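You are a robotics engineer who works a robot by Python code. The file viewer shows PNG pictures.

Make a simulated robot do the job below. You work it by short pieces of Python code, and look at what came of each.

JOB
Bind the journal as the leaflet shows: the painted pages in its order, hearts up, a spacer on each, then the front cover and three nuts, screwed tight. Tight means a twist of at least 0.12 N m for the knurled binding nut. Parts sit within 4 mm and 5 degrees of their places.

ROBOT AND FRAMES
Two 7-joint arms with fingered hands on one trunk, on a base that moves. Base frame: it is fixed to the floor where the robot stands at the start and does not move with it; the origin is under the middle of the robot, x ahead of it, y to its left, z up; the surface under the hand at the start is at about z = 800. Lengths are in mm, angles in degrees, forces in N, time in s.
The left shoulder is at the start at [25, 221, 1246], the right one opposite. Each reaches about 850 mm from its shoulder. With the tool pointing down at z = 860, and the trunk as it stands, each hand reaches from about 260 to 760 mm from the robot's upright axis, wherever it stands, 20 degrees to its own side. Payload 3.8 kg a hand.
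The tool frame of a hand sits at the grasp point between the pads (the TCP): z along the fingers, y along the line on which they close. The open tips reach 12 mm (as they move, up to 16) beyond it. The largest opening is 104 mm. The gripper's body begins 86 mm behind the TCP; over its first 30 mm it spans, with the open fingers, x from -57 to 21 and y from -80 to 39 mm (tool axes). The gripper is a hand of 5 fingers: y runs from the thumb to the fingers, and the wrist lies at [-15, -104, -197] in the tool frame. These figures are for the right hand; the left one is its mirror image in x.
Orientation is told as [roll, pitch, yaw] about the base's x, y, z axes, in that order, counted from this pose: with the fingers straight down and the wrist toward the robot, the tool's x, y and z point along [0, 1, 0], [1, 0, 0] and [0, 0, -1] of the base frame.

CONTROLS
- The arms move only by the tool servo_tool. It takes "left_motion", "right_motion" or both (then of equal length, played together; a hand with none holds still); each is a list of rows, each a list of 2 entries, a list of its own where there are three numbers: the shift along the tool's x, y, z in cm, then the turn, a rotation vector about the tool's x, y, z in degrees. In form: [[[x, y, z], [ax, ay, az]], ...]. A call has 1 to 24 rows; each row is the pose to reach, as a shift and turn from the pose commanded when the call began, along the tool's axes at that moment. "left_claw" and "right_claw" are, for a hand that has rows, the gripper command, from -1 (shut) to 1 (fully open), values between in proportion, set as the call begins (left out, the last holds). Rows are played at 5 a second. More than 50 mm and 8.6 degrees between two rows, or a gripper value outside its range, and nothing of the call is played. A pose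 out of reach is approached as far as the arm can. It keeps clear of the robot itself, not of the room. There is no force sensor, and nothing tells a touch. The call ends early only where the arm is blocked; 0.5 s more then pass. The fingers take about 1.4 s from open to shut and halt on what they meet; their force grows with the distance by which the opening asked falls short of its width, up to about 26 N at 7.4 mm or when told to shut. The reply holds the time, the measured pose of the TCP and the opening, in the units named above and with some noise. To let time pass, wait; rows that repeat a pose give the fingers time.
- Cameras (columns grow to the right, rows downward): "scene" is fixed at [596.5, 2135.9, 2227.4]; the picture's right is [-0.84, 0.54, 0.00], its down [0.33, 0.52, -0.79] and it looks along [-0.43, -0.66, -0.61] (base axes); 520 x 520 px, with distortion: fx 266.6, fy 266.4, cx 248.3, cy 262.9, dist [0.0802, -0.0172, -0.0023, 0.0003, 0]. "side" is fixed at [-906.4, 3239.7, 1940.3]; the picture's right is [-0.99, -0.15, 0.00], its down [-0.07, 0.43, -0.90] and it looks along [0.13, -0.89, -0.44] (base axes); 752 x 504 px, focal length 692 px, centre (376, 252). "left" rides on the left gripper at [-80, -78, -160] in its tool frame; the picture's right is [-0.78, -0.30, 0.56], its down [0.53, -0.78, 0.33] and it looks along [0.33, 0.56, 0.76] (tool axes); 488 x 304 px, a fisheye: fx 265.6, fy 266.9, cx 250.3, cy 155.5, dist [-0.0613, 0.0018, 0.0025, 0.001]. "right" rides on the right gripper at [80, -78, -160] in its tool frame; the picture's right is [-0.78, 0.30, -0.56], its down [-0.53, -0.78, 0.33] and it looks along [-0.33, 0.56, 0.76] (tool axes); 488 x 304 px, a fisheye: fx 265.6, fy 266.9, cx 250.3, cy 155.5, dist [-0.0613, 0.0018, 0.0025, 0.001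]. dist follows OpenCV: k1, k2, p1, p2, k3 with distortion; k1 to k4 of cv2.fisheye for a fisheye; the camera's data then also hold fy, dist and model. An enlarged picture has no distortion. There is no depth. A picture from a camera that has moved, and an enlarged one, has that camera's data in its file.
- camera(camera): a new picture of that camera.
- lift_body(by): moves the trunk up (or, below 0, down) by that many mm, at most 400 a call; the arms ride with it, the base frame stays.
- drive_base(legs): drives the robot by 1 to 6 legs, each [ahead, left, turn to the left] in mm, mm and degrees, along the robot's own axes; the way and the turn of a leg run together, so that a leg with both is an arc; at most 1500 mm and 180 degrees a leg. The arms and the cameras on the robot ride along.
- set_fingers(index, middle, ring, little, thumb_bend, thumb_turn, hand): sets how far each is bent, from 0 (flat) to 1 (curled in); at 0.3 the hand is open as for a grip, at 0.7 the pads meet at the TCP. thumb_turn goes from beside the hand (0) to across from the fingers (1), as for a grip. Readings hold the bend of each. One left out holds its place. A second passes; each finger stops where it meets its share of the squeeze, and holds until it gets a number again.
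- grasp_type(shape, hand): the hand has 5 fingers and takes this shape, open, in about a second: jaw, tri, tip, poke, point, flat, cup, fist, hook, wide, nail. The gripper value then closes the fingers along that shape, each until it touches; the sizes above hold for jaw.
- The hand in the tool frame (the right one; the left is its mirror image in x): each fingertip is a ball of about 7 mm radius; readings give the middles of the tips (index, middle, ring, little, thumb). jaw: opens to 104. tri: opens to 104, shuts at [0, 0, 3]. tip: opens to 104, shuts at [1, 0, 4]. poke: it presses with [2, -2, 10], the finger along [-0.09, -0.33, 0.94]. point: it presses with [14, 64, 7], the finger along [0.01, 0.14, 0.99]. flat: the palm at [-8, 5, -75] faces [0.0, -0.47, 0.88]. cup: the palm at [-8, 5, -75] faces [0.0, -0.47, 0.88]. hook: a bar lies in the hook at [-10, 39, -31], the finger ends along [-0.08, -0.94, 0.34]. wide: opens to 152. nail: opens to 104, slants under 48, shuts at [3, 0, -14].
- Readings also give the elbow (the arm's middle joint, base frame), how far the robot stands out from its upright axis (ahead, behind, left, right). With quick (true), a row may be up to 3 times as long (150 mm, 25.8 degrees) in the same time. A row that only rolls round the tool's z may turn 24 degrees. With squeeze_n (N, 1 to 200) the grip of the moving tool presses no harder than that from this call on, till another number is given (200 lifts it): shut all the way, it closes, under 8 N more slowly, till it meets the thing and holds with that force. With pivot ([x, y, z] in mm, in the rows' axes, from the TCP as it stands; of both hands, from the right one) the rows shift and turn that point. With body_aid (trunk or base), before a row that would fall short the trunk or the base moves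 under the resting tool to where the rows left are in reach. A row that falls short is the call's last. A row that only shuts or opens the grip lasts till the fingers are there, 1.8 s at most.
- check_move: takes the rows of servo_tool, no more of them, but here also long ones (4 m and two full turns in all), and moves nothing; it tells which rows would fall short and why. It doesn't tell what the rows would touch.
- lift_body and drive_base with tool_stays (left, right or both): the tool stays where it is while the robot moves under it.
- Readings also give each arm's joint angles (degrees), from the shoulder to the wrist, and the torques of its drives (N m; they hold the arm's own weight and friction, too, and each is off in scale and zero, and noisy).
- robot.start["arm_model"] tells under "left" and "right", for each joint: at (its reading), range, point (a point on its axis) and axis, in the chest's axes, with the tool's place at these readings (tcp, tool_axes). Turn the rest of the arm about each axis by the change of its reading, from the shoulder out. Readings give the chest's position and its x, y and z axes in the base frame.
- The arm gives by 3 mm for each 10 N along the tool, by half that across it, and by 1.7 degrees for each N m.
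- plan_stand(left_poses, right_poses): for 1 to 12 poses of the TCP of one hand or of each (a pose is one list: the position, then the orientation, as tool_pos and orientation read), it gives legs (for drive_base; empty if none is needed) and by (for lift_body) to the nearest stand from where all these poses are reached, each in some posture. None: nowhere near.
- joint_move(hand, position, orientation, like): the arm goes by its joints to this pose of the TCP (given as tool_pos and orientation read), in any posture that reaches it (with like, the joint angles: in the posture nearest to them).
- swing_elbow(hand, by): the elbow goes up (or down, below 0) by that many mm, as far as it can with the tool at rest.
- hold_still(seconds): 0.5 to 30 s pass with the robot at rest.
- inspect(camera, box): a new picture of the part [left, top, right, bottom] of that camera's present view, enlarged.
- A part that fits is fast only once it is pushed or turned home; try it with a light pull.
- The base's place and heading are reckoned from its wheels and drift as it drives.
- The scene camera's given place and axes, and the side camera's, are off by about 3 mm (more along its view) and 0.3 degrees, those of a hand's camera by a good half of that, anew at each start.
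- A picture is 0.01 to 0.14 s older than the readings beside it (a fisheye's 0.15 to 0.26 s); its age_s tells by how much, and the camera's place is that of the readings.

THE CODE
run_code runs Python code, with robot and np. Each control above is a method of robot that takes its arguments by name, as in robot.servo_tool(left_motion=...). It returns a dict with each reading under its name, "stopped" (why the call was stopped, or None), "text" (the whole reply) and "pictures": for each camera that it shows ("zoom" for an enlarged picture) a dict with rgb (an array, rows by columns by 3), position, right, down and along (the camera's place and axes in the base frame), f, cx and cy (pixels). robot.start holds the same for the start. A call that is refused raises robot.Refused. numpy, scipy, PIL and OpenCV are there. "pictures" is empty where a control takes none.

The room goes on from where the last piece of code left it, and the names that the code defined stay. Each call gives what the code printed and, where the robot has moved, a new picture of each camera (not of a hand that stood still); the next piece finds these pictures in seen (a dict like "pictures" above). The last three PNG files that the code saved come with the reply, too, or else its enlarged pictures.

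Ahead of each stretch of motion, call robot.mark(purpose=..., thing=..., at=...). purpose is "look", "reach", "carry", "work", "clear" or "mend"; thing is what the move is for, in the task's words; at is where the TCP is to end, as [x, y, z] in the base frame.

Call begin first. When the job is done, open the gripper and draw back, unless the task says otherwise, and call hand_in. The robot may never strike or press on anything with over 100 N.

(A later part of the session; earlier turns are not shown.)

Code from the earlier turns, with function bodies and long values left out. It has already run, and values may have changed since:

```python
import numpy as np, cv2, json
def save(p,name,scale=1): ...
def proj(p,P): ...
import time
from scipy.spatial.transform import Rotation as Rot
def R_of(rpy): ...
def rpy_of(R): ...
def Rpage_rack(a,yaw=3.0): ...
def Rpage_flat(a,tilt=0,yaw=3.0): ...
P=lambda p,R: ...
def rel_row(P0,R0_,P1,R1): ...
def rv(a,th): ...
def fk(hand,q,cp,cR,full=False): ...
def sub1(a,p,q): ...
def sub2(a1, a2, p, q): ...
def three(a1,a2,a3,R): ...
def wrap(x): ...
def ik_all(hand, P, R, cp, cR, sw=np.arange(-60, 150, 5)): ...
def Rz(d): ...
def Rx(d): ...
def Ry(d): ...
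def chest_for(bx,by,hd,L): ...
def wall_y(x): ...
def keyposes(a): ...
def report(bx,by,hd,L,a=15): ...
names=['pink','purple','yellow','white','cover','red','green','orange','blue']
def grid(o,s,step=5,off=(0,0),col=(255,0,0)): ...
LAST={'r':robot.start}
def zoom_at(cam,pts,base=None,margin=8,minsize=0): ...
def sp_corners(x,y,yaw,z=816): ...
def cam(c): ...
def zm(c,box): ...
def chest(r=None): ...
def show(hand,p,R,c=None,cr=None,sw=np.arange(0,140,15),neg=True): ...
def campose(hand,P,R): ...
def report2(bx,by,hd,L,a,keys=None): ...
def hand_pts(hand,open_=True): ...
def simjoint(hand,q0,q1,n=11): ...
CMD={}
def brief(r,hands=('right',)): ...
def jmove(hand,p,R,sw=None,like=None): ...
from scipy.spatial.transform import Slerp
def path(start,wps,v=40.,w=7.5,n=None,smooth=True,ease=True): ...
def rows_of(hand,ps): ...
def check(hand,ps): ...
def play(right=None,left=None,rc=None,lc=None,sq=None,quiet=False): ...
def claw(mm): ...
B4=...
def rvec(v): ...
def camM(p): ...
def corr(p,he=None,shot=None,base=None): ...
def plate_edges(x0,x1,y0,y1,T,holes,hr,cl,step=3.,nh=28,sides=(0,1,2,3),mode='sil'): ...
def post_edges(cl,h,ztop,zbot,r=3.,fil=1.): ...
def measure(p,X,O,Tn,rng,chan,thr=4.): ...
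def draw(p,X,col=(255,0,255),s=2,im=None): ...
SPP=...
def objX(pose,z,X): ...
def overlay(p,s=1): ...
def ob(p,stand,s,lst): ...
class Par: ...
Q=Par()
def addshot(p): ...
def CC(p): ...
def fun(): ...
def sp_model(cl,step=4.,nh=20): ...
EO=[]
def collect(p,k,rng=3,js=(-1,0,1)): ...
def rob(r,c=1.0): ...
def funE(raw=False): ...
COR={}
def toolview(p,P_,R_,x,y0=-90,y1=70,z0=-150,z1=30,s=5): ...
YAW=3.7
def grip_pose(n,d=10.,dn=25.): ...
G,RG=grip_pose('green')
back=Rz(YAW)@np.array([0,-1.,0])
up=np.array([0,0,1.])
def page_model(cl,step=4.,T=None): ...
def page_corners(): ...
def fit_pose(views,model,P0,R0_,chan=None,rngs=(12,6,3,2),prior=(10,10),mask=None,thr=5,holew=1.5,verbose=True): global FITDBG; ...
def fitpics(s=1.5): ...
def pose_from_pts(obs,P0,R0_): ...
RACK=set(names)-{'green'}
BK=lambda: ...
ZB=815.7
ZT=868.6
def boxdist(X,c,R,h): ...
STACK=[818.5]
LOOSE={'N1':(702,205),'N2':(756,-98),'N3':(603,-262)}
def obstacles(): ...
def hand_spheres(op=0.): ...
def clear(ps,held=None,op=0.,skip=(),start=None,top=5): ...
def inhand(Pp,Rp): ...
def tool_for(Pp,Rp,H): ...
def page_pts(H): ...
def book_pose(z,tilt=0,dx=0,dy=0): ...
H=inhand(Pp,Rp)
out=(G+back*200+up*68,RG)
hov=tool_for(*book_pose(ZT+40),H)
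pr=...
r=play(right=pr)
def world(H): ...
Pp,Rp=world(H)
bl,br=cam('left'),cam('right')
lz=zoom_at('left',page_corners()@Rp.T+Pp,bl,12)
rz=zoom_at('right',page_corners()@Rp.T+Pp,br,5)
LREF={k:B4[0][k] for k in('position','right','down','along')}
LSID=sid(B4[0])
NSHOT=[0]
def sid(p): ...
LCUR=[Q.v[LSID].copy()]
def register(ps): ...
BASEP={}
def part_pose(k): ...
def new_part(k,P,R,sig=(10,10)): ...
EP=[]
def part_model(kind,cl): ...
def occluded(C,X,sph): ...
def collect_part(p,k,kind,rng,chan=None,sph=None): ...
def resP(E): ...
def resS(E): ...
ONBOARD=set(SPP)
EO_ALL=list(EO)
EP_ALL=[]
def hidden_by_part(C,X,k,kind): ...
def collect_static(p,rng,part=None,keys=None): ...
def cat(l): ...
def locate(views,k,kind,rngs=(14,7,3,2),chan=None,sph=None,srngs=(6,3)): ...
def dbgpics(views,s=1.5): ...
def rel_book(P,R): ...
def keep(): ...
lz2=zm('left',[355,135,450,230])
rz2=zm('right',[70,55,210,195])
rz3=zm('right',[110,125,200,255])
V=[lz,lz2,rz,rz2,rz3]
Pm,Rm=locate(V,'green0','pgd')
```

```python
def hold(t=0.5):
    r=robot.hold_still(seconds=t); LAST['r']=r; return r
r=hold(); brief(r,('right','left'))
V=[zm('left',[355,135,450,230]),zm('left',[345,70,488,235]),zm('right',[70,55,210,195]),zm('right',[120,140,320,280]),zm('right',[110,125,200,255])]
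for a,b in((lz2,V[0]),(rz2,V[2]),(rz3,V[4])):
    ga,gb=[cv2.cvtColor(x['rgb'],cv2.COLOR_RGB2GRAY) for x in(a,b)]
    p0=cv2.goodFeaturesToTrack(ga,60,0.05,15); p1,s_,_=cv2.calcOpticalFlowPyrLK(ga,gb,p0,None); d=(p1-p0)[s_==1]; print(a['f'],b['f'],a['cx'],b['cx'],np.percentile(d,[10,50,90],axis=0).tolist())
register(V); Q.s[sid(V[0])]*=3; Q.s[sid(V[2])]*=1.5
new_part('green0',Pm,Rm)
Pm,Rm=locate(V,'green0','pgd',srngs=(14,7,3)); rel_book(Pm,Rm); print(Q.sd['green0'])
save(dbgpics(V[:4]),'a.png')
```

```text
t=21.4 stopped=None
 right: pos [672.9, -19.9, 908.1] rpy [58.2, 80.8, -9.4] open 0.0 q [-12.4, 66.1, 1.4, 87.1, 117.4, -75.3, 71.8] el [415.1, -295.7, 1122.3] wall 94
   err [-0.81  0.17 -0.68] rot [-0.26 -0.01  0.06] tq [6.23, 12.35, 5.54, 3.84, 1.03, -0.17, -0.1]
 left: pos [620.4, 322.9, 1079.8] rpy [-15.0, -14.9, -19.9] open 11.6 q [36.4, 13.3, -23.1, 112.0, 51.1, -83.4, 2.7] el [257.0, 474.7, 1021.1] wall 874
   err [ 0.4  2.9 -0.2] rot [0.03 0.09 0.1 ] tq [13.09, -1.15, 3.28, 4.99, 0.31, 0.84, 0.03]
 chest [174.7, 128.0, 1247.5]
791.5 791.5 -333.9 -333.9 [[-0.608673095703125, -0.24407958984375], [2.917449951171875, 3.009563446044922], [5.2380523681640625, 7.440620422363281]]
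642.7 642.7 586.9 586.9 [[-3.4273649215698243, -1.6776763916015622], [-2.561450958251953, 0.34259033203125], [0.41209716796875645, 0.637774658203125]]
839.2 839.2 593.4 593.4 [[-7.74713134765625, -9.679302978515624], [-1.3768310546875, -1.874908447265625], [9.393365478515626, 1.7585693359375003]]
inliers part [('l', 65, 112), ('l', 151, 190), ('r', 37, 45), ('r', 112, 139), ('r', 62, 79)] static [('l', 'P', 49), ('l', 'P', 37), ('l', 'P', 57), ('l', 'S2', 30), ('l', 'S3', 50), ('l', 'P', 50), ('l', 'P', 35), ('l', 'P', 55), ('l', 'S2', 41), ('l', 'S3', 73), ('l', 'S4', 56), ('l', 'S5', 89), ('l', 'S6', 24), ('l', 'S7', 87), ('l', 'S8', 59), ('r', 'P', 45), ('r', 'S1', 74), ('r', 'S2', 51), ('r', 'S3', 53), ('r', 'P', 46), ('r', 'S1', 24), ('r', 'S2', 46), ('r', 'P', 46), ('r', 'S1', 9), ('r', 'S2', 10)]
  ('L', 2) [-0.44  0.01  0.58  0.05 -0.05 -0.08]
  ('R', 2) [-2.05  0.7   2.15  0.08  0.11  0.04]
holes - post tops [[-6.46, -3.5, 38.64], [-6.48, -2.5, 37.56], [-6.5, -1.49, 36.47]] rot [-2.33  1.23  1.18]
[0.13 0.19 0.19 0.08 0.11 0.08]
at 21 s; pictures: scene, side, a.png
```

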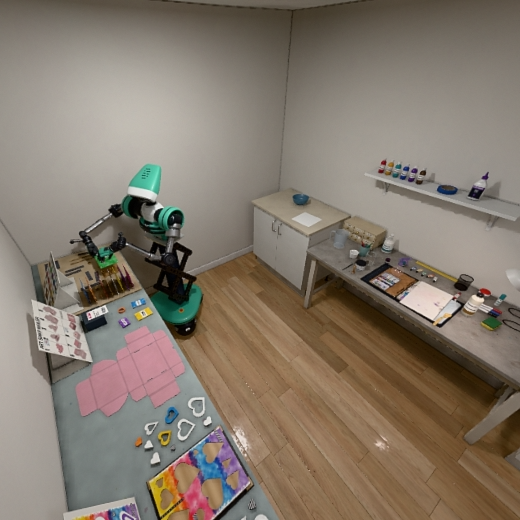

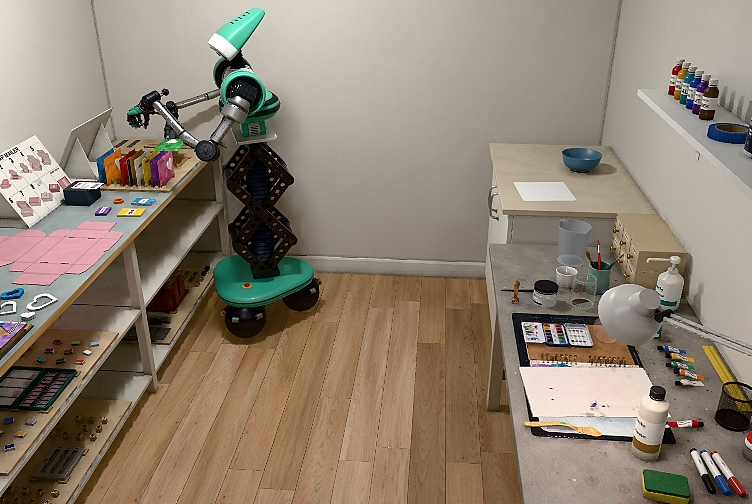

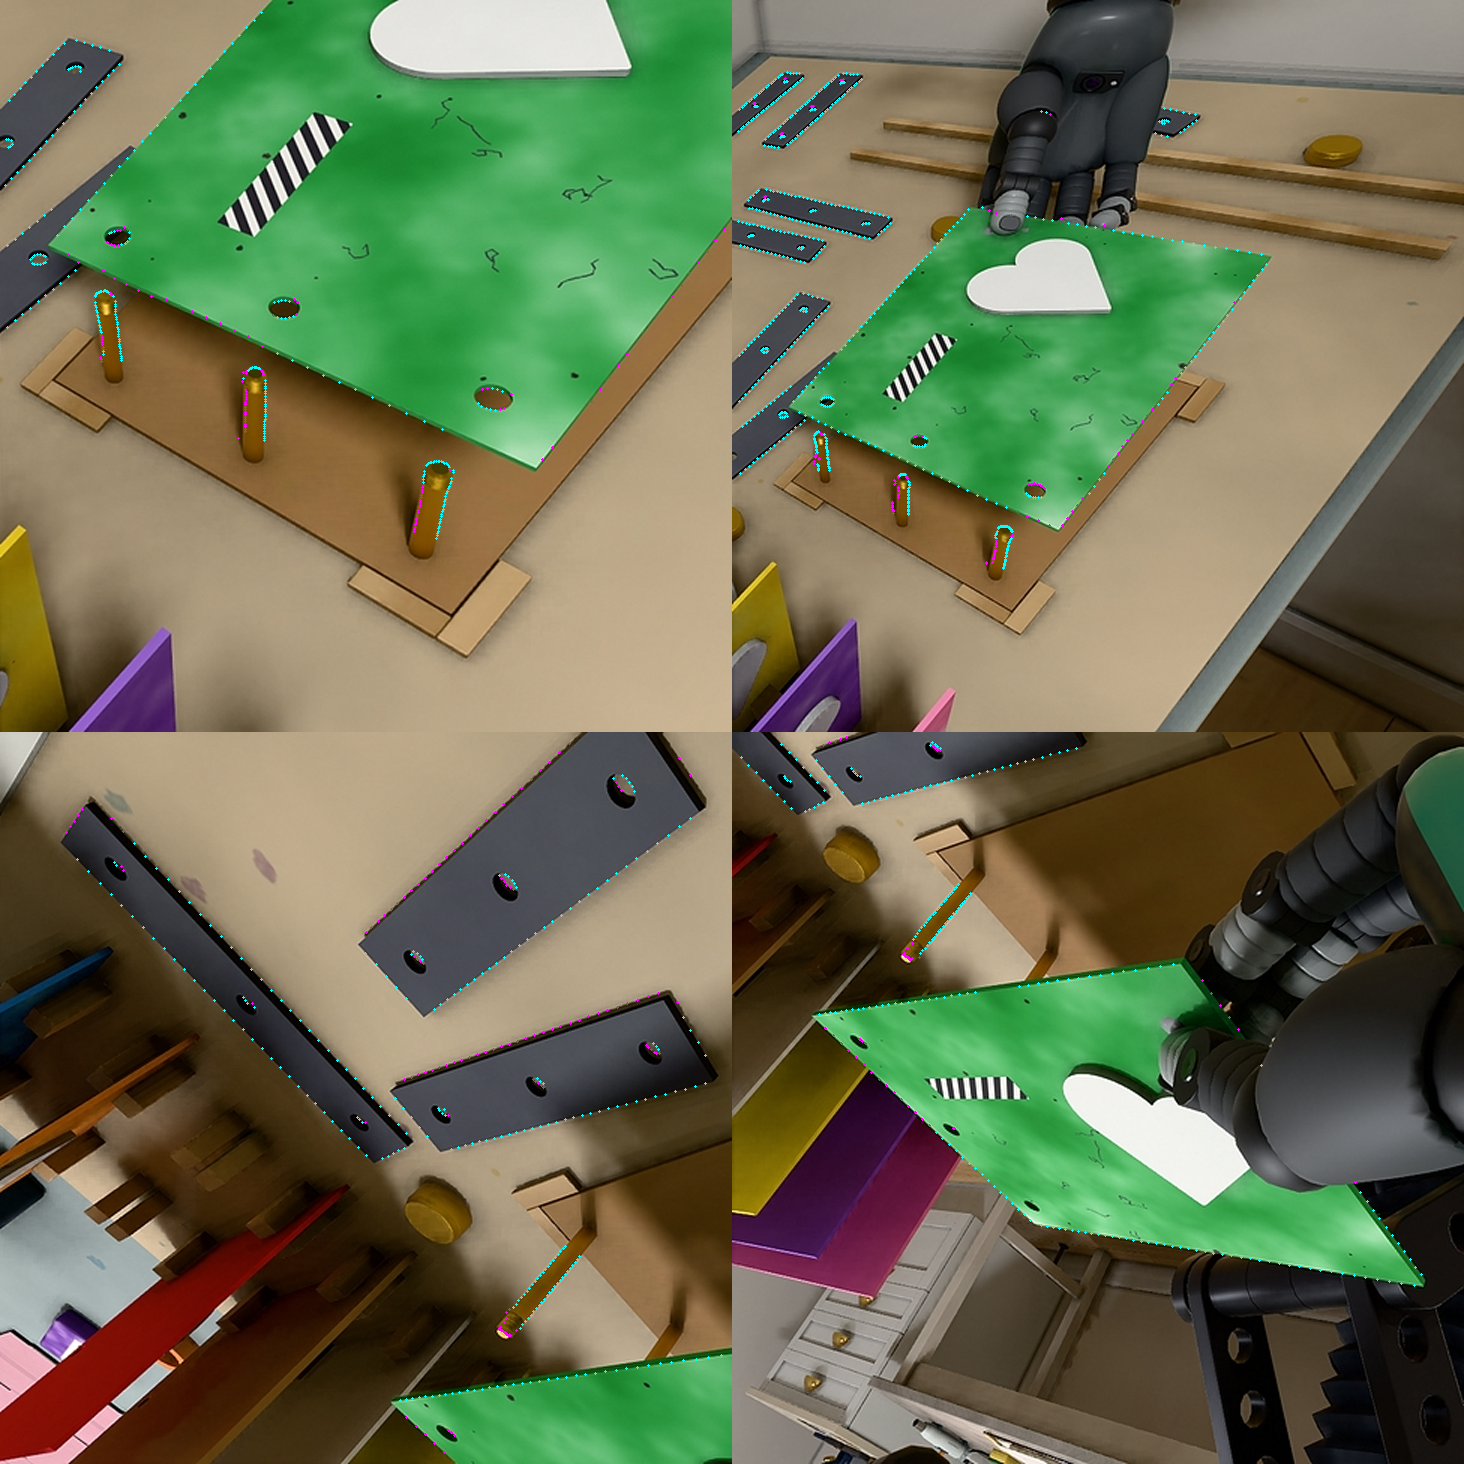

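```python
print(LAST['r']['right_fingertips'])
def look_page(k,Pg,Rg,kind='pgd',**kw):
    global V
    V=[zm('left',[355,135,450,230]),zm('left',[345,70,488,235]),zm('right',[70,55,210,195]),zm('right',[120,140,320,280])]
    register(V); Q.s[sid(V[0])]*=3; Q.s[sid(V[2])]*=1.5
    new_part(k,Pg,Rg); P,R=locate(V,k,kind,srngs=(14,7,3),**kw); rel_book(P,R); return P,R
for i in range(2):
    r=hold(); print(r['time'],r['right_fingertips'],r['right_bend'],r['left_tool_pos'],r['right_tool_pos'])
    Pm,Rm=look_page('green%d'%(i+1),Pm,Rm)
```

```text
[[6.1, 6.0, 3.8], [-9.1, 4.5, 3.1], [-27.3, 0.6, -0.4], [-42.5, 1.8, -11.5], [-1.1, -5.7, 1.8]]
21.9 [[6.1, 6.0, 3.8], [-9.1, 4.5, 3.1], [-27.3, 0.6, -0.4], [-42.5, 1.8, -11.5], [-1.1, -5.7, 1.8]] [0.7, 0.71, 0.72, 0.72, 0.7, 1.0] [620.5, 322.9, 1079.8] [672.9, -20.0, 908.1]
inliers part [('l', 70, 119), ('l', 152, 191), ('r', 37, 45), ('r', 110, 138)] static [('l', 'P', 51), ('l', 'P', 42), ('l', 'P', 60), ('l', 'S2', 40), ('l', 'S3', 48), ('l', 'P', 50), ('l', 'P', 38), ('l', 'P', 58), ('l', 'S2', 52), ('l', 'S3', 73), ('l', 'S4', 56), ('l', 'S5', 89), ('l', 'S6', 22), ('l', 'S7', 87), ('l', 'S8', 59), ('r', 'P', 46), ('r', 'S1', 74), ('r', 'S2', 49), ('r', 'S3', 52), ('r', 'P', 46), ('r', 'S1', 24), ('r', 'S2', 45)]
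  ('L', 3) [-0.15 -0.09  0.19  0.03 -0.01 -0.01]
  ('R', 3) [-1.97  0.74  2.17  0.08  0.11  0.06]
holes - post tops [[-6.55, -3.5, 38.64], [-6.57, -2.52, 37.53], [-6.59, -1.53, 36.42]] rot [-2.32  1.25  1.16]
22.4 [[6.1, 6.0, 3.8], [-9.1, 4.5, 3.1], [-27.3, 0.6, -0.4], [-42.5, 1.8, -11.5], [-1.1, -5.7, 1.8]] [0.7, 0.71, 0.72, 0.72, 0.7, 1.0] [620.5, 323.0, 1079.8] [672.9, -20.0, 908.1]
inliers part [('l', 80, 118), ('l', 150, 192), ('r', 37, 45), ('r', 110, 138)] static [('l', 'P', 50), ('l', 'P', 39), ('l', 'P', 59), ('l', 'S2', 40), ('l', 'S3', 50), ('l', 'P', 51), ('l', 'P', 38), ('l', 'P', 62), ('l', 'S2', 52), ('l', 'S3', 74), ('l', 'S4', 56), ('l', 'S5', 89), ('l', 'S6', 22), ('l', 'S7', 87), ('l', 'S8', 59), ('r', 'P', 45), ('r', 'S1', 76), ('r', 'S2', 50), ('r', 'S3', 52), ('r', 'P', 47), ('r', 'S1', 24), ('r', 'S2', 45)]
  ('L', 4) [-0.05  0.02  0.07  0.01 -0.01 -0.  ]
  ('R', 4) [-2.04  0.74  2.15  0.08  0.11  0.06]
holes - post tops [[-6.51, -3.47, 38.66], [-6.54, -2.5, 37.54], [-6.56, -1.52, 36.42]] rot [-2.31  1.26  1.14]
at 22 s; pictures: scene, side, 156_zoom.png, 157_zoom.png, 158_zoom.png
```

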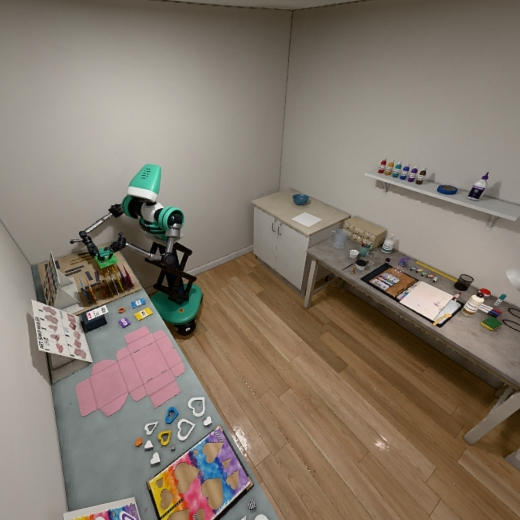

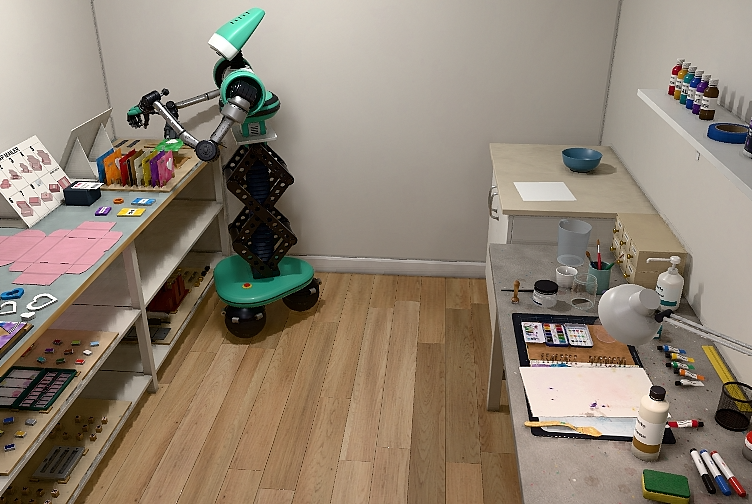

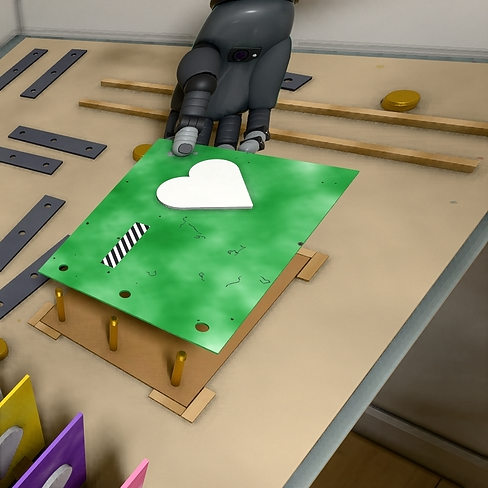

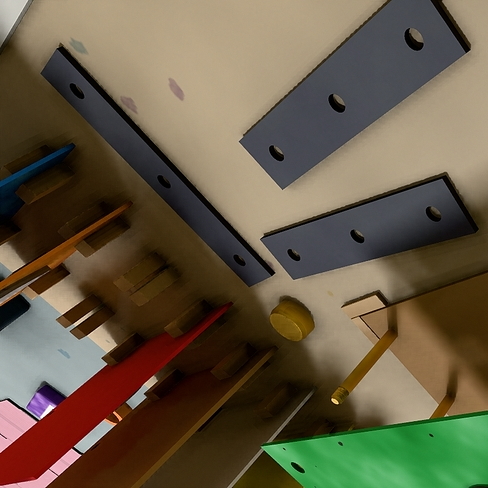

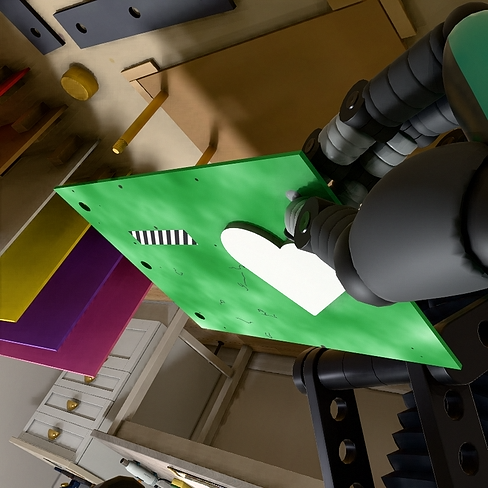

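```python
keep()
def fullBA(nf=8):
    keys=['heleft','heright','base0','base1','P','z','sp','spd','pr','pgd']+list(SPP)+sorted({sid(e[0]) for e in EO_ALL+EP_ALL},key=str)+sorted({e[1] for e in EP_ALL})
    Q.solve(lambda:np.r_[rob(cat(resS(EO_ALL)),.4),rob(cat(resP(EP_ALL)),.4)]/1.5,keys,max_nfev=nf)
    for k in keys: print(k if isinstance(k,str) or len(k)==2 else (k[0],int(k[1])),Q.v[k],Q.sd[k])
for k in list(Q.v):
    if isinstance(k,tuple): Q.s[k]=np.array([1.2]*3+[.09]*3)
Q.s[LSID]=np.array([2.]*3+[.25]*3); Q.m[('L',4)]=np.zeros(6); Q.s[('L',4)]=np.array([2.]*3+[.12]*3)
t0=time.time(); fullBA(); print(time.time()-t0); LCUR[0]=Q.v[('L',4)].copy()
Pm,Rm=part_pose('green2'); rel_book(Pm,Rm)
```

```text
heleft [ 0.78 -0.02  0.14 -0.15 -0.14  0.06] [1.2  1.06 1.13 0.09 0.09 0.09]
heright [-0.1  -0.37 -0.41  0.13 -0.04 -0.02] [0.88 0.95 0.98 0.07 0.06 0.07]
base0 [ 1.87 -1.15  0.14] [1.26 1.5  0.09]
base1 [ 1.37 -0.88 -0.03] [1.38 1.57 0.1 ]
P [627.89 134.56   3.66] [0.89 0.97 0.1 ]
z [817.46 866.83] [1.06 0.94]
sp [49.83] [0.16]
spd [129.7   26.12   2.77   3.56] [0.44 0.13 0.13 0.06]
pr [2.88] [0.03]
pgd [129.2  179.5   13.03   1.65   3.67] [0.48 0.76 0.26 0.39 0.15]
S1 [791.68 208.26   3.98] [1.14 0.97 0.12]
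S2 [732.58 112.06  87.71] [1.02 0.98 0.1 ]
S3 [784.39  71.9   96.22] [1.11 1.03 0.11]
S4 [889.41 -29.18   7.09] [1.38 1.23 0.13]
S5 [864.2  -78.98   3.97] [1.34 1.33 0.12]
S6 [ 754.43 -272.67   -6.78] [1.36 1.89 0.35]
S7 [ 974.51 -214.54   93.8 ] [1.71 1.8  0.25]
S8 [1041.3  -203.99   91.62] [1.91 1.83 0.3 ]
('L', 4) [ 0.   -1.23 -0.56  0.04  0.03 -0.06] [1.08 1.12 1.05 0.08 0.08 0.08]
('R', 4) [-0.75  0.18  1.26  0.03  0.06 -0.  ] [1.   0.84 0.92 0.07 0.07 0.07]
('left', 359) [ 0.02 -0.1   0.68  0.02 -0.05  0.03] [1.02 1.05 0.95 0.07 0.07 0.08]
('left', 496) [-0.05  0.02 -1.82  0.21  0.24  0.17] [1.07 1.14 1.05 0.09 0.1  0.09]
('right', 419) [ 0.08  0.03  0.67  0.08 -0.06 -0.02] [1.01 1.05 0.86 0.07 0.07 0.08]
('right', 530) [ 0.22 -0.14 -1.26 -0.02  0.03  0.01] [1.12 1.13 0.79 0.06 0.07 0.08]
('right', 535) [ 0.39  1.96 -0.19  0.01 -0.04  0.01] [0.8  0.92 0.93 0.07 0.07 0.07]
('right', 629) [-0.17 -0.38  0.02 -0.02 -0.06  0.05] [0.68 0.76 0.82 0.08 0.07 0.07]
('right', 682) [ 0.22 -1.12 -0.29 -0.03 -0.   -0.02] [0.73 0.76 0.94 0.09 0.09 0.08]
green2 [ 0.19 -0.11 -1.34 -0.01  0.23 -0.04] [0.9  0.98 0.91 0.09 0.15 0.11]
30.33523941040039
holes - post tops [[-6.56, -3.05, 39.35], [-6.59, -2.11, 38.03], [-6.61, -1.17, 36.72]] rot [-2.31  1.49  1.11]
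at 22 s; pictures: none, as the robot has not moved
```

```python
ZT=Q.v['z'][1]; ZB=Q.v['z'][0]-2.8; STACK[0]=ZB+3
H=inhand(Pm,Rm)
tg=tool_for(*book_pose(ZT+6.5,3),H)
pr=path(CMD['right'],[tg],v=12); clear(pr,page_pts(H))
r=play(right=pr); r=hold(); print(r['right_fingertips'])
Pm,Rm=look_page('green3',*world(H),rngs=(7,3,2))
save(dbgpics(V[:4]),'a.png')
```

```text
clear: part-post-1 5@3.0, part-post0 5@3.0, part-post1 5@3.0, hand-board 24@3.0, hand-N2 33@3.0
t=23.5 stopped=None
 right: pos [677.3, -17.1, 879.8] rpy [57.8, 79.1, -10.7] open 0.0 q [-9.4, 63.0, -2.3, 84.1, 114.4, -73.3, 69.5] el [414.2, -290.5, 1108.8] wall 99
   err [ 0.15  1.34 -0.41] rot [-0.04 -0.11  0.22] tq [6.41, 11.9, 5.91, 4.43, 0.97, -0.1, -0.05]
 chest [174.8, 128.0, 1247.6]
[[6.4, 6.5, 4.3], [-9.1, 4.5, 3.1], [-27.3, 0.6, -0.4], [-42.5, 1.8, -11.5], [-1.1, -5.7, 1.8]]
inliers part [('l', 97, 144), ('l', 174, 187), ('r', 33, 44), ('r', 114, 150)] static [('l', 'P', 10), ('l', 'S2', 42), ('l', 'S3', 48), ('l', 'P', 10), ('l', 'S2', 53), ('l', 'S3', 73), ('l', 'S4', 56), ('l', 'S5', 87), ('l', 'S6', 29), ('l', 'S7', 86), ('l', 'S8', 59), ('r', 'P', 33), ('r', 'S1', 71), ('r', 'S2', 35), ('r', 'S3', 58), ('r', 'P', 32), ('r', 'S1', 17), ('r', 'S2', 35)]
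  ('L', 5) [-0.19  0.28  0.24  0.01 -0.01 -0.02]
  ('R', 5) [ 0.4   0.22  0.9   0.03  0.03 -0.03]
holes - post tops [[1.04, 0.48, 6.25], [1.03, 0.37, 7.34], [1.02, 0.25, 8.43]] rot [-2.41 -1.25 -0.16]
at 24 s; pictures: scene, right, side, a.png
```

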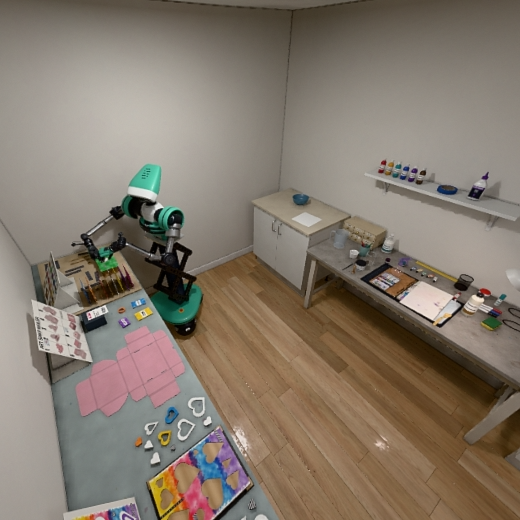

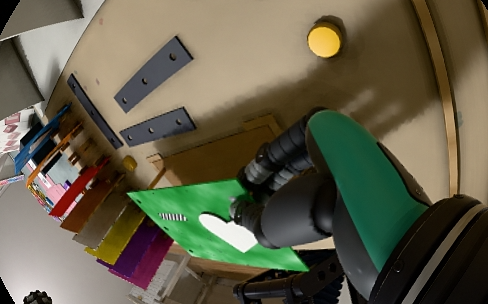

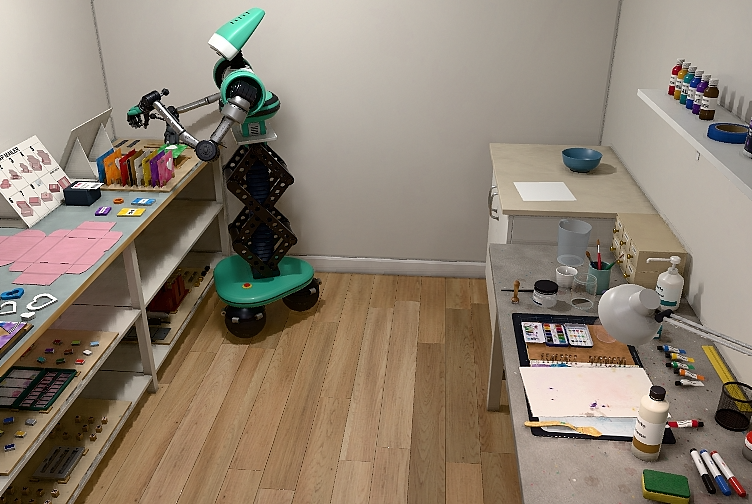

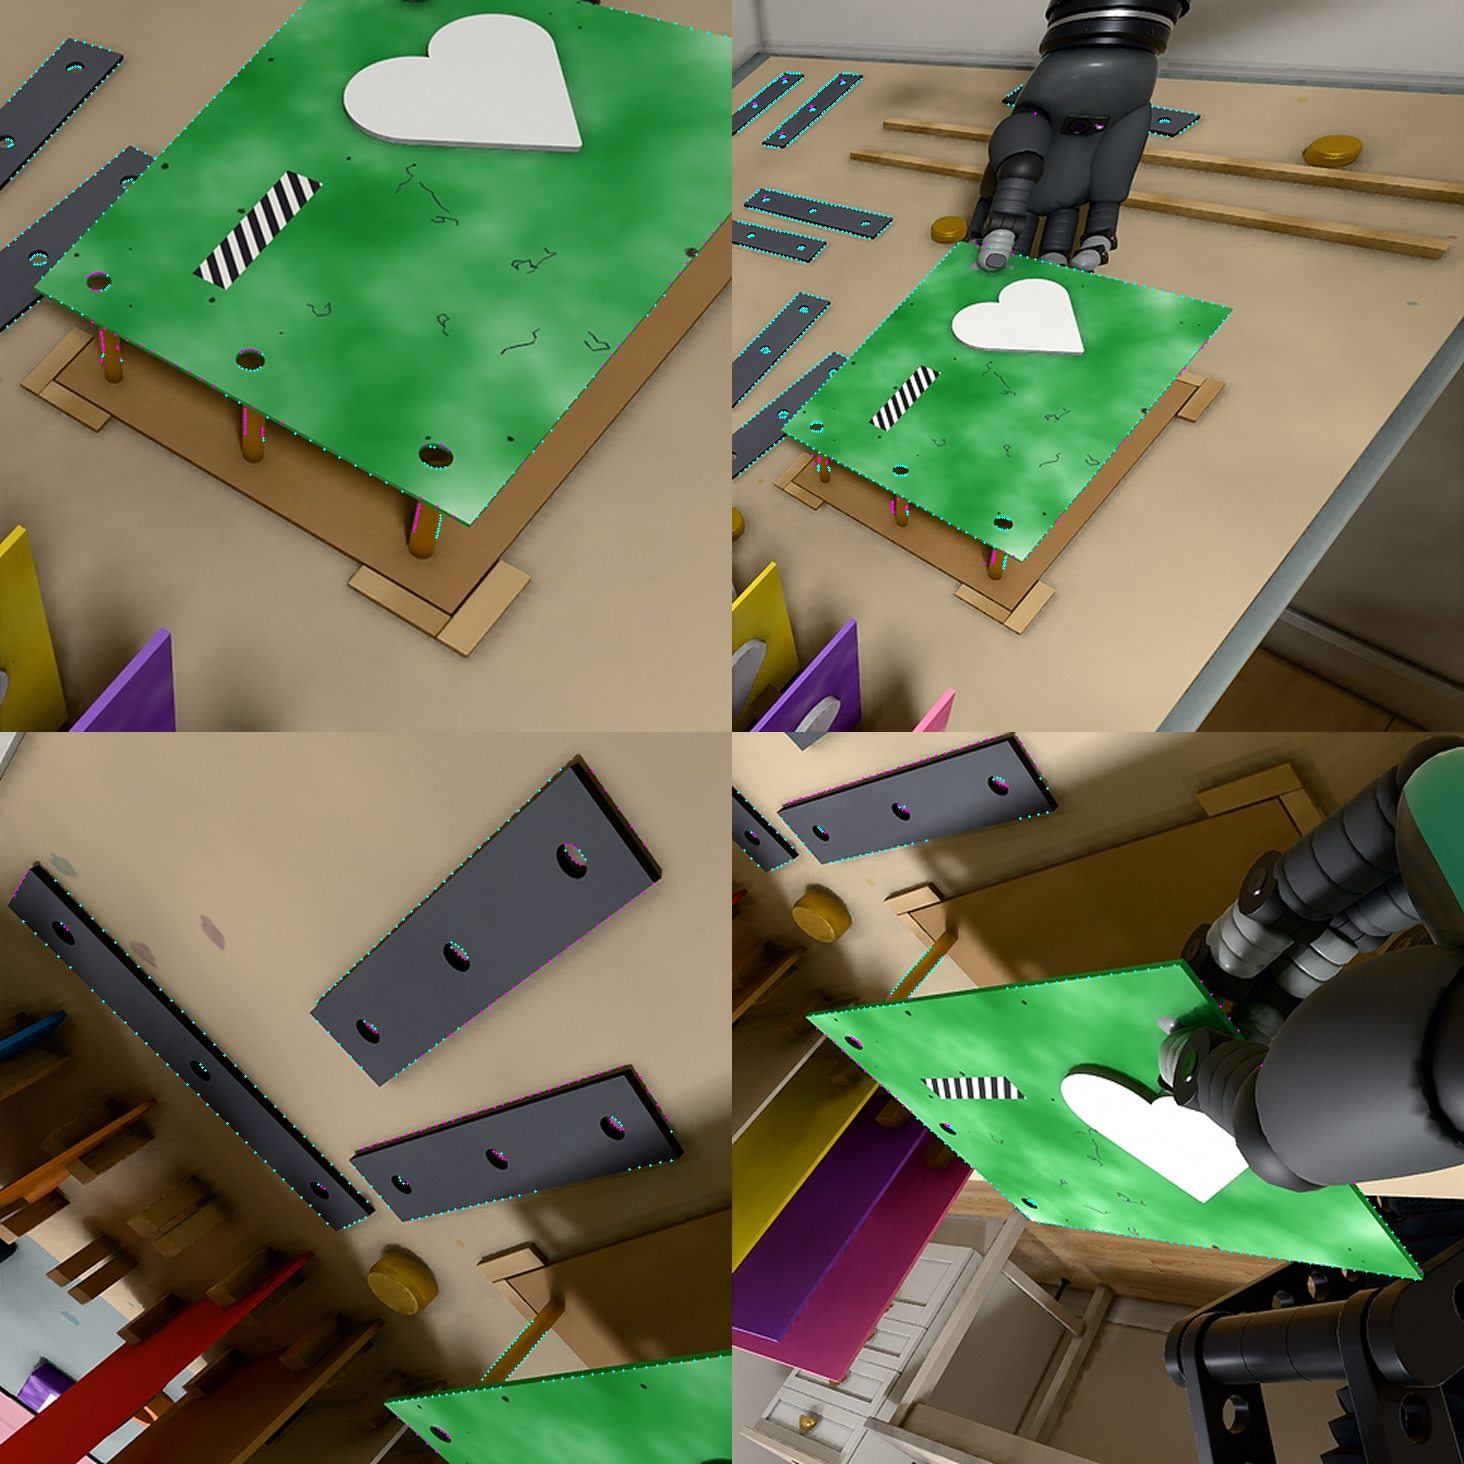

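```python
H=inhand(Pm,Rm)
pr=[tool_for(*book_pose(ZT+dz,t),H) for dz,t in((4.5,2.6),(1.5,2.8),(-2,3.2),(-6,3.8),(-10,4.4))]
clear(pr,page_pts(H),skip=('post0','post1','post-1'))
r=play(right=pr); print(r['right_fingertips'])
Pm,Rm=look_page('green4',*world(H),rngs=(10,5,3,2))
save(V[0],'a.png',2)
```

```text
clear: hand-board 14@5.0, hand-stack 22@5.0, hand-N2 24@5.0, part-stack 37@5.0, part-board 40@5.0
t=25.4 stopped=None
 right: pos [677.6, -18.6, 869.0] rpy [45.4, 79.7, -23.0] open 0.0 q [-7.2, 62.6, -4.9, 82.9, 112.3, -73.5, 70.7] el [416.5, -283.8, 1104.4] wall 106
   err [ 0.99 -0.13  1.56] rot [ 0.03 -0.   -0.  ] tq [7.12, 11.27, 5.21, 3.83, 0.91, -0.25, -0.11]
 chest [174.6, 128.0, 1247.5]
[[6.4, 6.5, 4.3], [-9.1, 4.5, 3.1], [-27.3, 0.6, -0.4], [-42.5, 1.8, -11.5], [-1.1, -5.7, 1.8]]
inliers part [('l', 117, 150), ('l', 147, 184), ('r', 33, 43), ('r', 101, 141)] static [('l', 'P', 17), ('l', 'P', 25), ('l', 'P', 24), ('l', 'S2', 57), ('l', 'S3', 50), ('l', 'P', 20), ('l', 'P', 27), ('l', 'P', 30), ('l', 'S2', 68), ('l', 'S3', 74), ('l', 'S4', 55), ('l', 'S5', 87), ('l', 'S6', 30), ('l', 'S7', 86), ('l', 'S8', 59), ('r', 'P', 19), ('r', 'S1', 61), ('r', 'S2', 40), ('r', 'S3', 54), ('r', 'P', 28), ('r', 'P', 20), ('r', 'P', 27), ('r', 'S2', 39)]
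  ('L', 6) [ 0.14  0.08  0.23 -0.    0.03  0.01]
  ('R', 6) [-0.08  0.17  1.02  0.03  0.08 -0.01]
holes - post tops [[0.55, -0.11, -8.63], [0.55, -0.29, -8.71], [0.55, -0.48, -8.79]] rot [-4.24  0.1  -0.21]
at 25 s; pictures: scene, right, side, a.png
```

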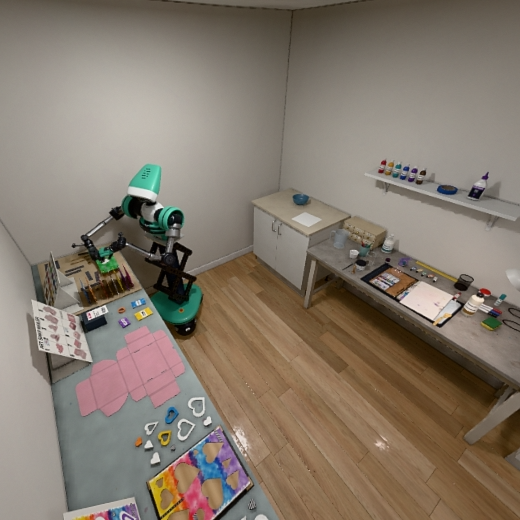

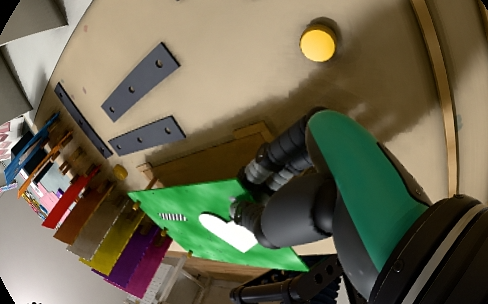

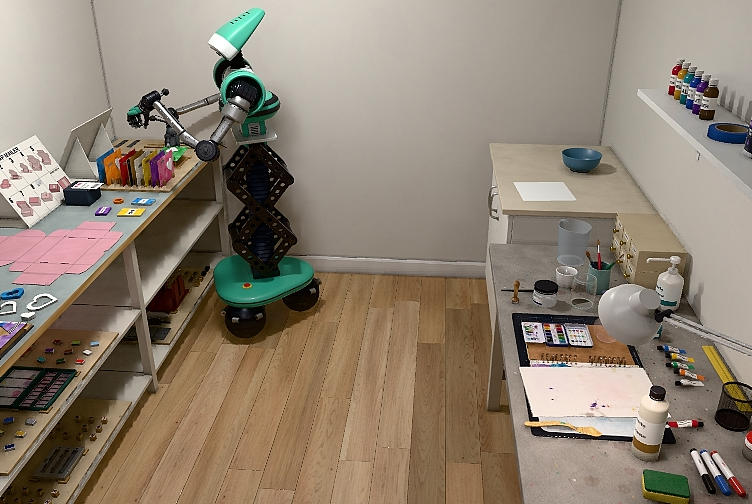

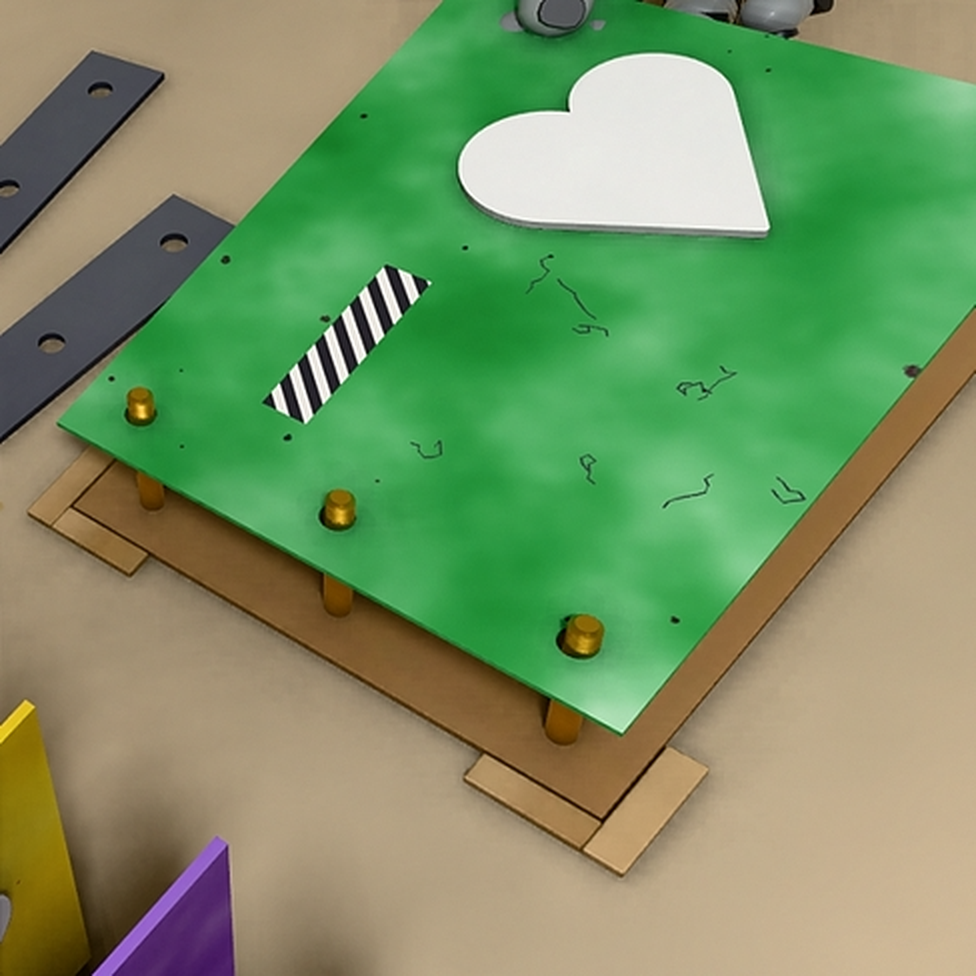

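```python
H=inhand(Pm,Rm); NP=('post0','post1','post-1')
def seat_path(H,z0,t0,t1,T=2.0):
    z1=STACK[0]+T+13*np.sin(np.radians(t1))+1.2; n=max(2,int(np.ceil((z0-z1)/7)))
    return [tool_for(*book_pose(z0+(z1-z0)*s,t0+(t1-t0)*s),H) for s in np.linspace(0,1,n+1)[1:]]
for t1 in (10,11,12):
    ps=seat_path(H,ZT-9,4.3,t1); print(t1,ps[-1][0]); clear(ps,page_pts(H),skip=NP)
ps=seat_path(H,ZT-9,4.3,11); P1,R1=ps[-1]
b,Rb=BK()
for dp,dz in((10,-3),(15,-6),(20,-8)):
    Rw=Rb@Rx(-dp)@Rb.T@R1; rel=[(P1+[0,0,dz]-Rb[:,1]*8,Rw),(P1+[0,0,dz]-Rb[:,1]*32,Rw)]
    print(dp,dz); clear([(P1,R1)],op=16,start=(P1,R1),top=3); clear(rel,op=16,start=(P1,R1),top=3)
```

```text
10 [676.49 -16.31 848.05]
clear: hand-board 1@5.0, part-stack 2@5.0, part-board 5@5.0, hand-stack 5@5.0, hand-N2 17@5.0
11 [676.46 -15.85 850.95]
clear: part-stack 2@5.0, hand-board 5@5.0, part-board 5@5.0, hand-stack 8@5.0, hand-N2 19@5.0
12 [676.42 -15.35 853.84]
clear: part-stack 2@5.0, part-board 5@5.0, hand-board 9@5.0, hand-stack 11@5.0, hand-N2 22@5.0
10 -3
clear: hand-board 1@0.2, hand-stack 2@0.2, hand-N2 19@0.2
clear: hand-board 2@0.2, hand-stack 3@0.2, hand-N2 21@0.2
15 -6
clear: hand-board 1@0.2, hand-stack 2@0.2, hand-N2 19@0.2
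clear: hand-board 3@0.2, hand-stack 3@0.2, hand-N2 22@0.2
20 -8
clear: hand-board 1@0.2, hand-stack 2@0.2, hand-N2 19@0.2
clear: hand-stack 3@1.0, hand-board 3@0.2, hand-N2 23@0.2
at 25 s; pictures: none, as the robot has not moved
```

```python
ps=seat_path(H,ZT-9,4.3,12.3)
r=play(right=ps); print(r['right_fingertips'])
a1=zm('left',[345,70,488,235])
robot.mark(purpose='clear',thing='green page',at=[680,-55,850])
P1,R1=CMD['right']; Rw=Rb@Rx(-15)@Rb.T@R1
pr=path(CMD['right'],[(P1+[0,0,-7]-Rb[:,1]*8,Rw),(P1+[0,0,-7]-Rb[:,1]*36,Rw)],v=7,w=5,ease=False)
clear(pr,op=16)
r=play(right=pr,rc=claw(16)); print(r['right_fingertips'])
a2=zm('left',[345,70,488,235])
save(np.hstack([a1['rgb'],a2['rgb']]),'a.png',2)
```

```text
t=26.7 stopped=None
 right: pos [674.9, -14.9, 853.8] rpy [18.2, 74.4, -49.5] open 0.0 q [-6.0, 65.3, -8.3, 86.9, 105.9, -70.6, 77.9] el [426.4, -287.5, 1115.5] wall 102
   err [-1.51  0.29 -0.91] rot [ 0.15 -0.01 -0.16] tq [6.42, 12.16, 5.39, 4.37, 0.78, -0.03, 0.0]
 chest [174.8, 128.1, 1247.6]
[[6.1, 5.3, 4.1], [-10.9, 4.3, 2.4], [-28.3, 1.8, 0.4], [-42.5, 1.8, -11.5], [-1.1, -5.7, 1.8]]
clear: hand-stack 5@1.0, hand-board 6@2.0, hand-N2 24@0.2, hand-rails 38@8.0, hand-N3 108@8.0
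t=28.9 stopped=None
 right: pos [678.5, -51.3, 848.6] rpy [-0.9, 61.1, -67.5] open 16.1 q [-6.2, 73.2, -11.1, 91.6, 97.5, -70.1, 88.2] el [437.7, -301.7, 1155.3] wall 87
   err [-0.21 -0.18  0.89] rot [ 0.16  0.18 -0.36] tq [7.46, 11.8, 5.94, 3.03, 0.41, -0.14, -0.04]
 chest [174.7, 128.1, 1247.5]
[[5.9, 14.4, 4.2], [-10.5, 15.2, 3.7], [-28.2, 15.7, 0.6], [-42.8, 18.1, -11.4], [-0.4, -16.2, 3.2]]
at 29 s; pictures: scene, right, side, a.png
```

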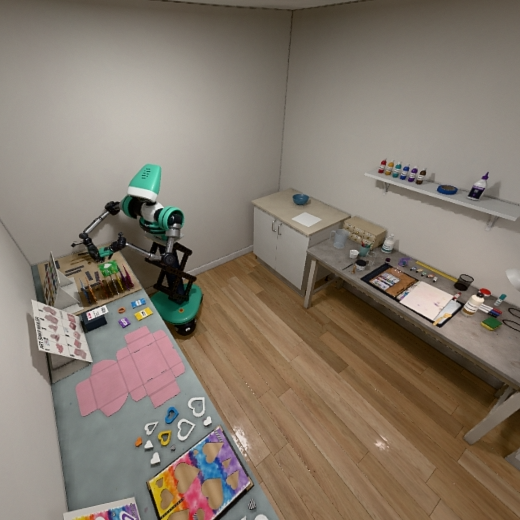

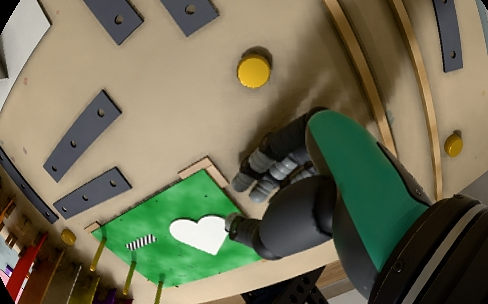

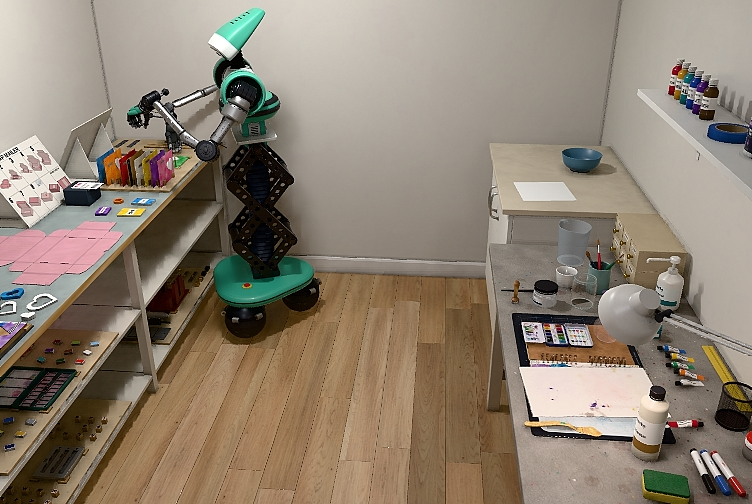

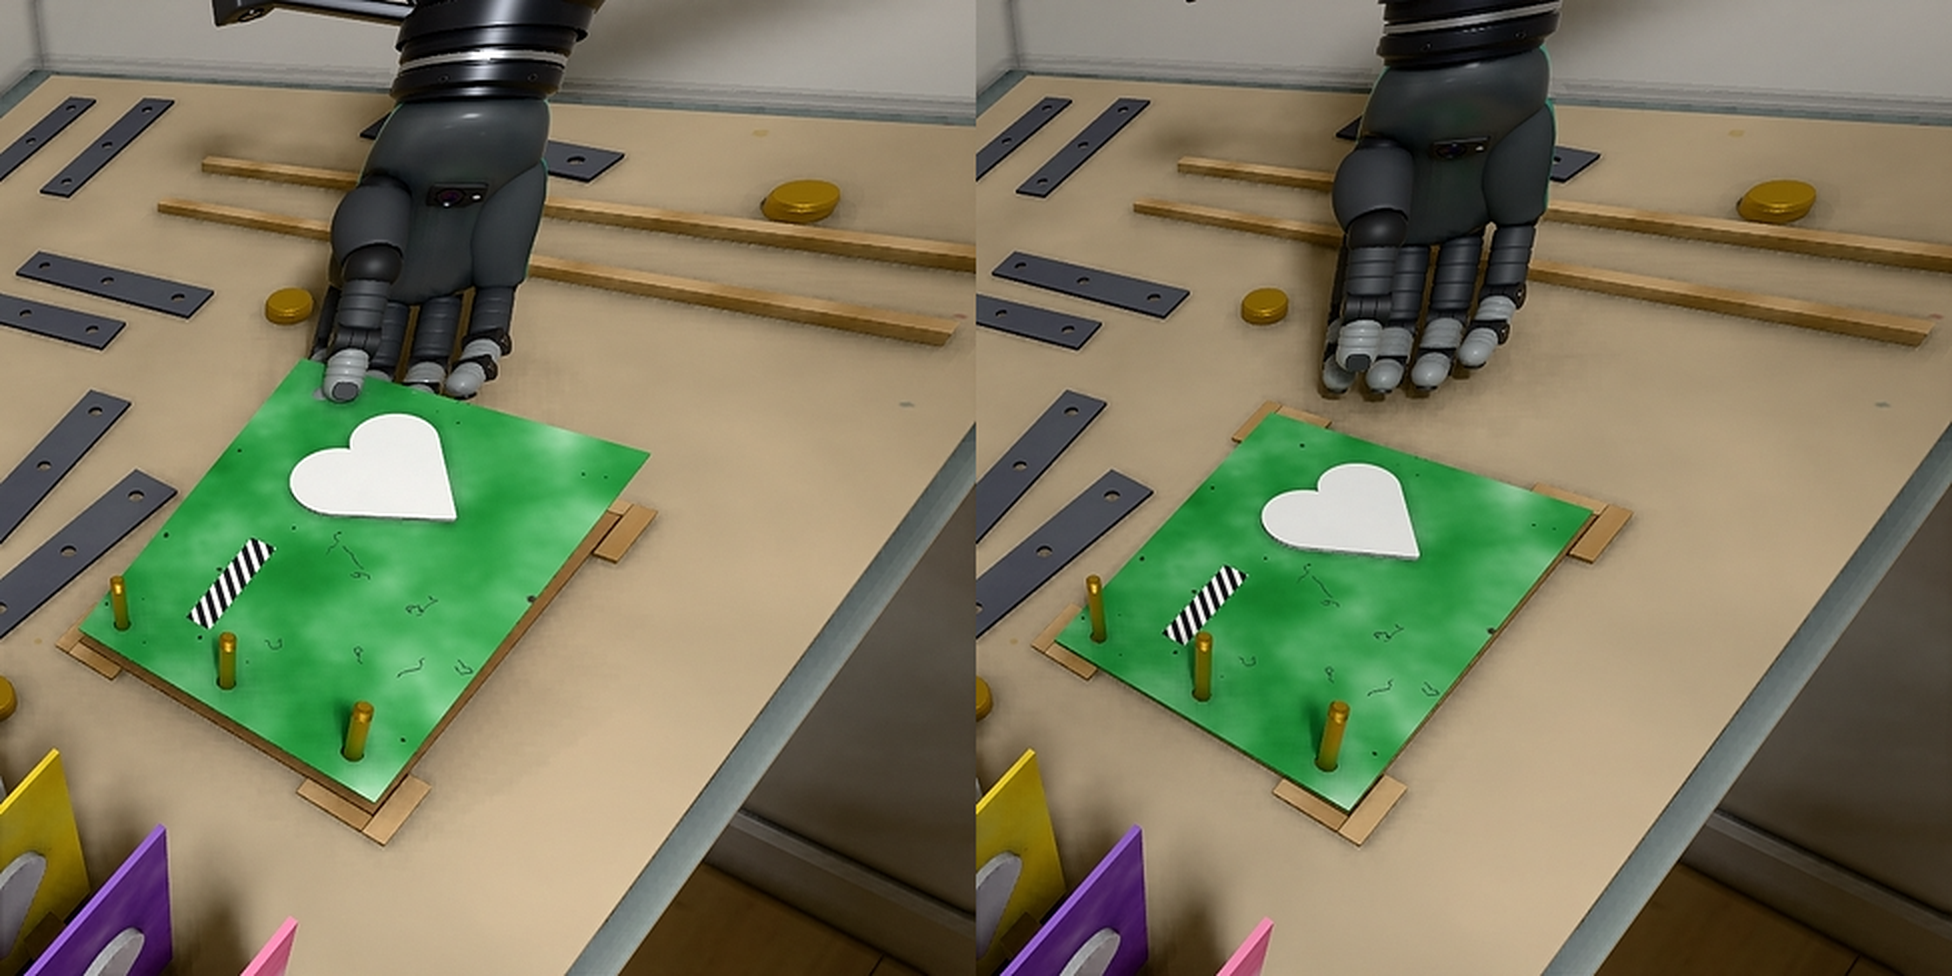

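```python
STACK[0]+=2.0
def sp_tool(k,z,flip=0):
    x,y,a=Q.v[k]; yaw=a-90 if a>45 else a+90
    return np.array([x,y,z]),R_of([0,0,yaw+flip])
def mid(A,B,s,dp=(0,0,0)): return A[0]*(1-s)+B[0]*s+np.array(dp),Slerp([0,1],Rot.from_matrix([A[1],B[1]]))(s).as_matrix()
tg=sp_tool('S3',885)
robot.mark(purpose='reach',thing='spacer',at=[*map(float,tg[0][:2]),820])
pr=path(CMD['right'],[mid(CMD['right'],tg,0.35,(0,-15,35)),tg],v=35,w=7.8)
clear(pr,op=16); clear([tg],op=104,start=tg)
if check('right',pr):
    r=play(right=pr)
    r=robot.grasp_type(shape='nail',hand='right'); LAST['r']=r; print(r['right_fingertips'],r['right_bend'],r['right_opening'])
```

```text
clear: hand-board 9@0.2, hand-stack 20@0.2, hand-N2 27@1.0, hand-rails 40@0.2, hand-easel 65@14.0
clear: hand-easel 34@0.2, hand-board 59@0.2, hand-stack 60@0.2, hand-post1 75@0.2, hand-post0 106@0.2
check 14 every row is in reach
t=32.2 stopped=None
 right: pos [784.5, 72.3, 884.5] rpy [-0.1, 0.0, 6.3] open 16.2 q [28.3, 56.0, -38.3, 105.5, 27.7, -69.3, 58.4] el [491.8, -221.7, 1095.5] wall 164
   err [ 0.11  0.4  -0.5 ] rot [-0.1  -0.01  0.08] tq [11.84, 6.25, 5.77, 4.61, -0.37, 0.37, -0.09]
 chest [174.7, 128.1, 1247.5]
[[0.1, 57.8, 2.8], [-9.0, -3.4, -45.1], [-24.4, -8.5, -51.5], [-36.1, -9.3, -56.3], [0.1, -59.2, 1.8]] [0.32, 0.92, 0.93, 0.92, 0.34, 0.98] 91.4
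at 33 s; pictures: scene, right, side
```

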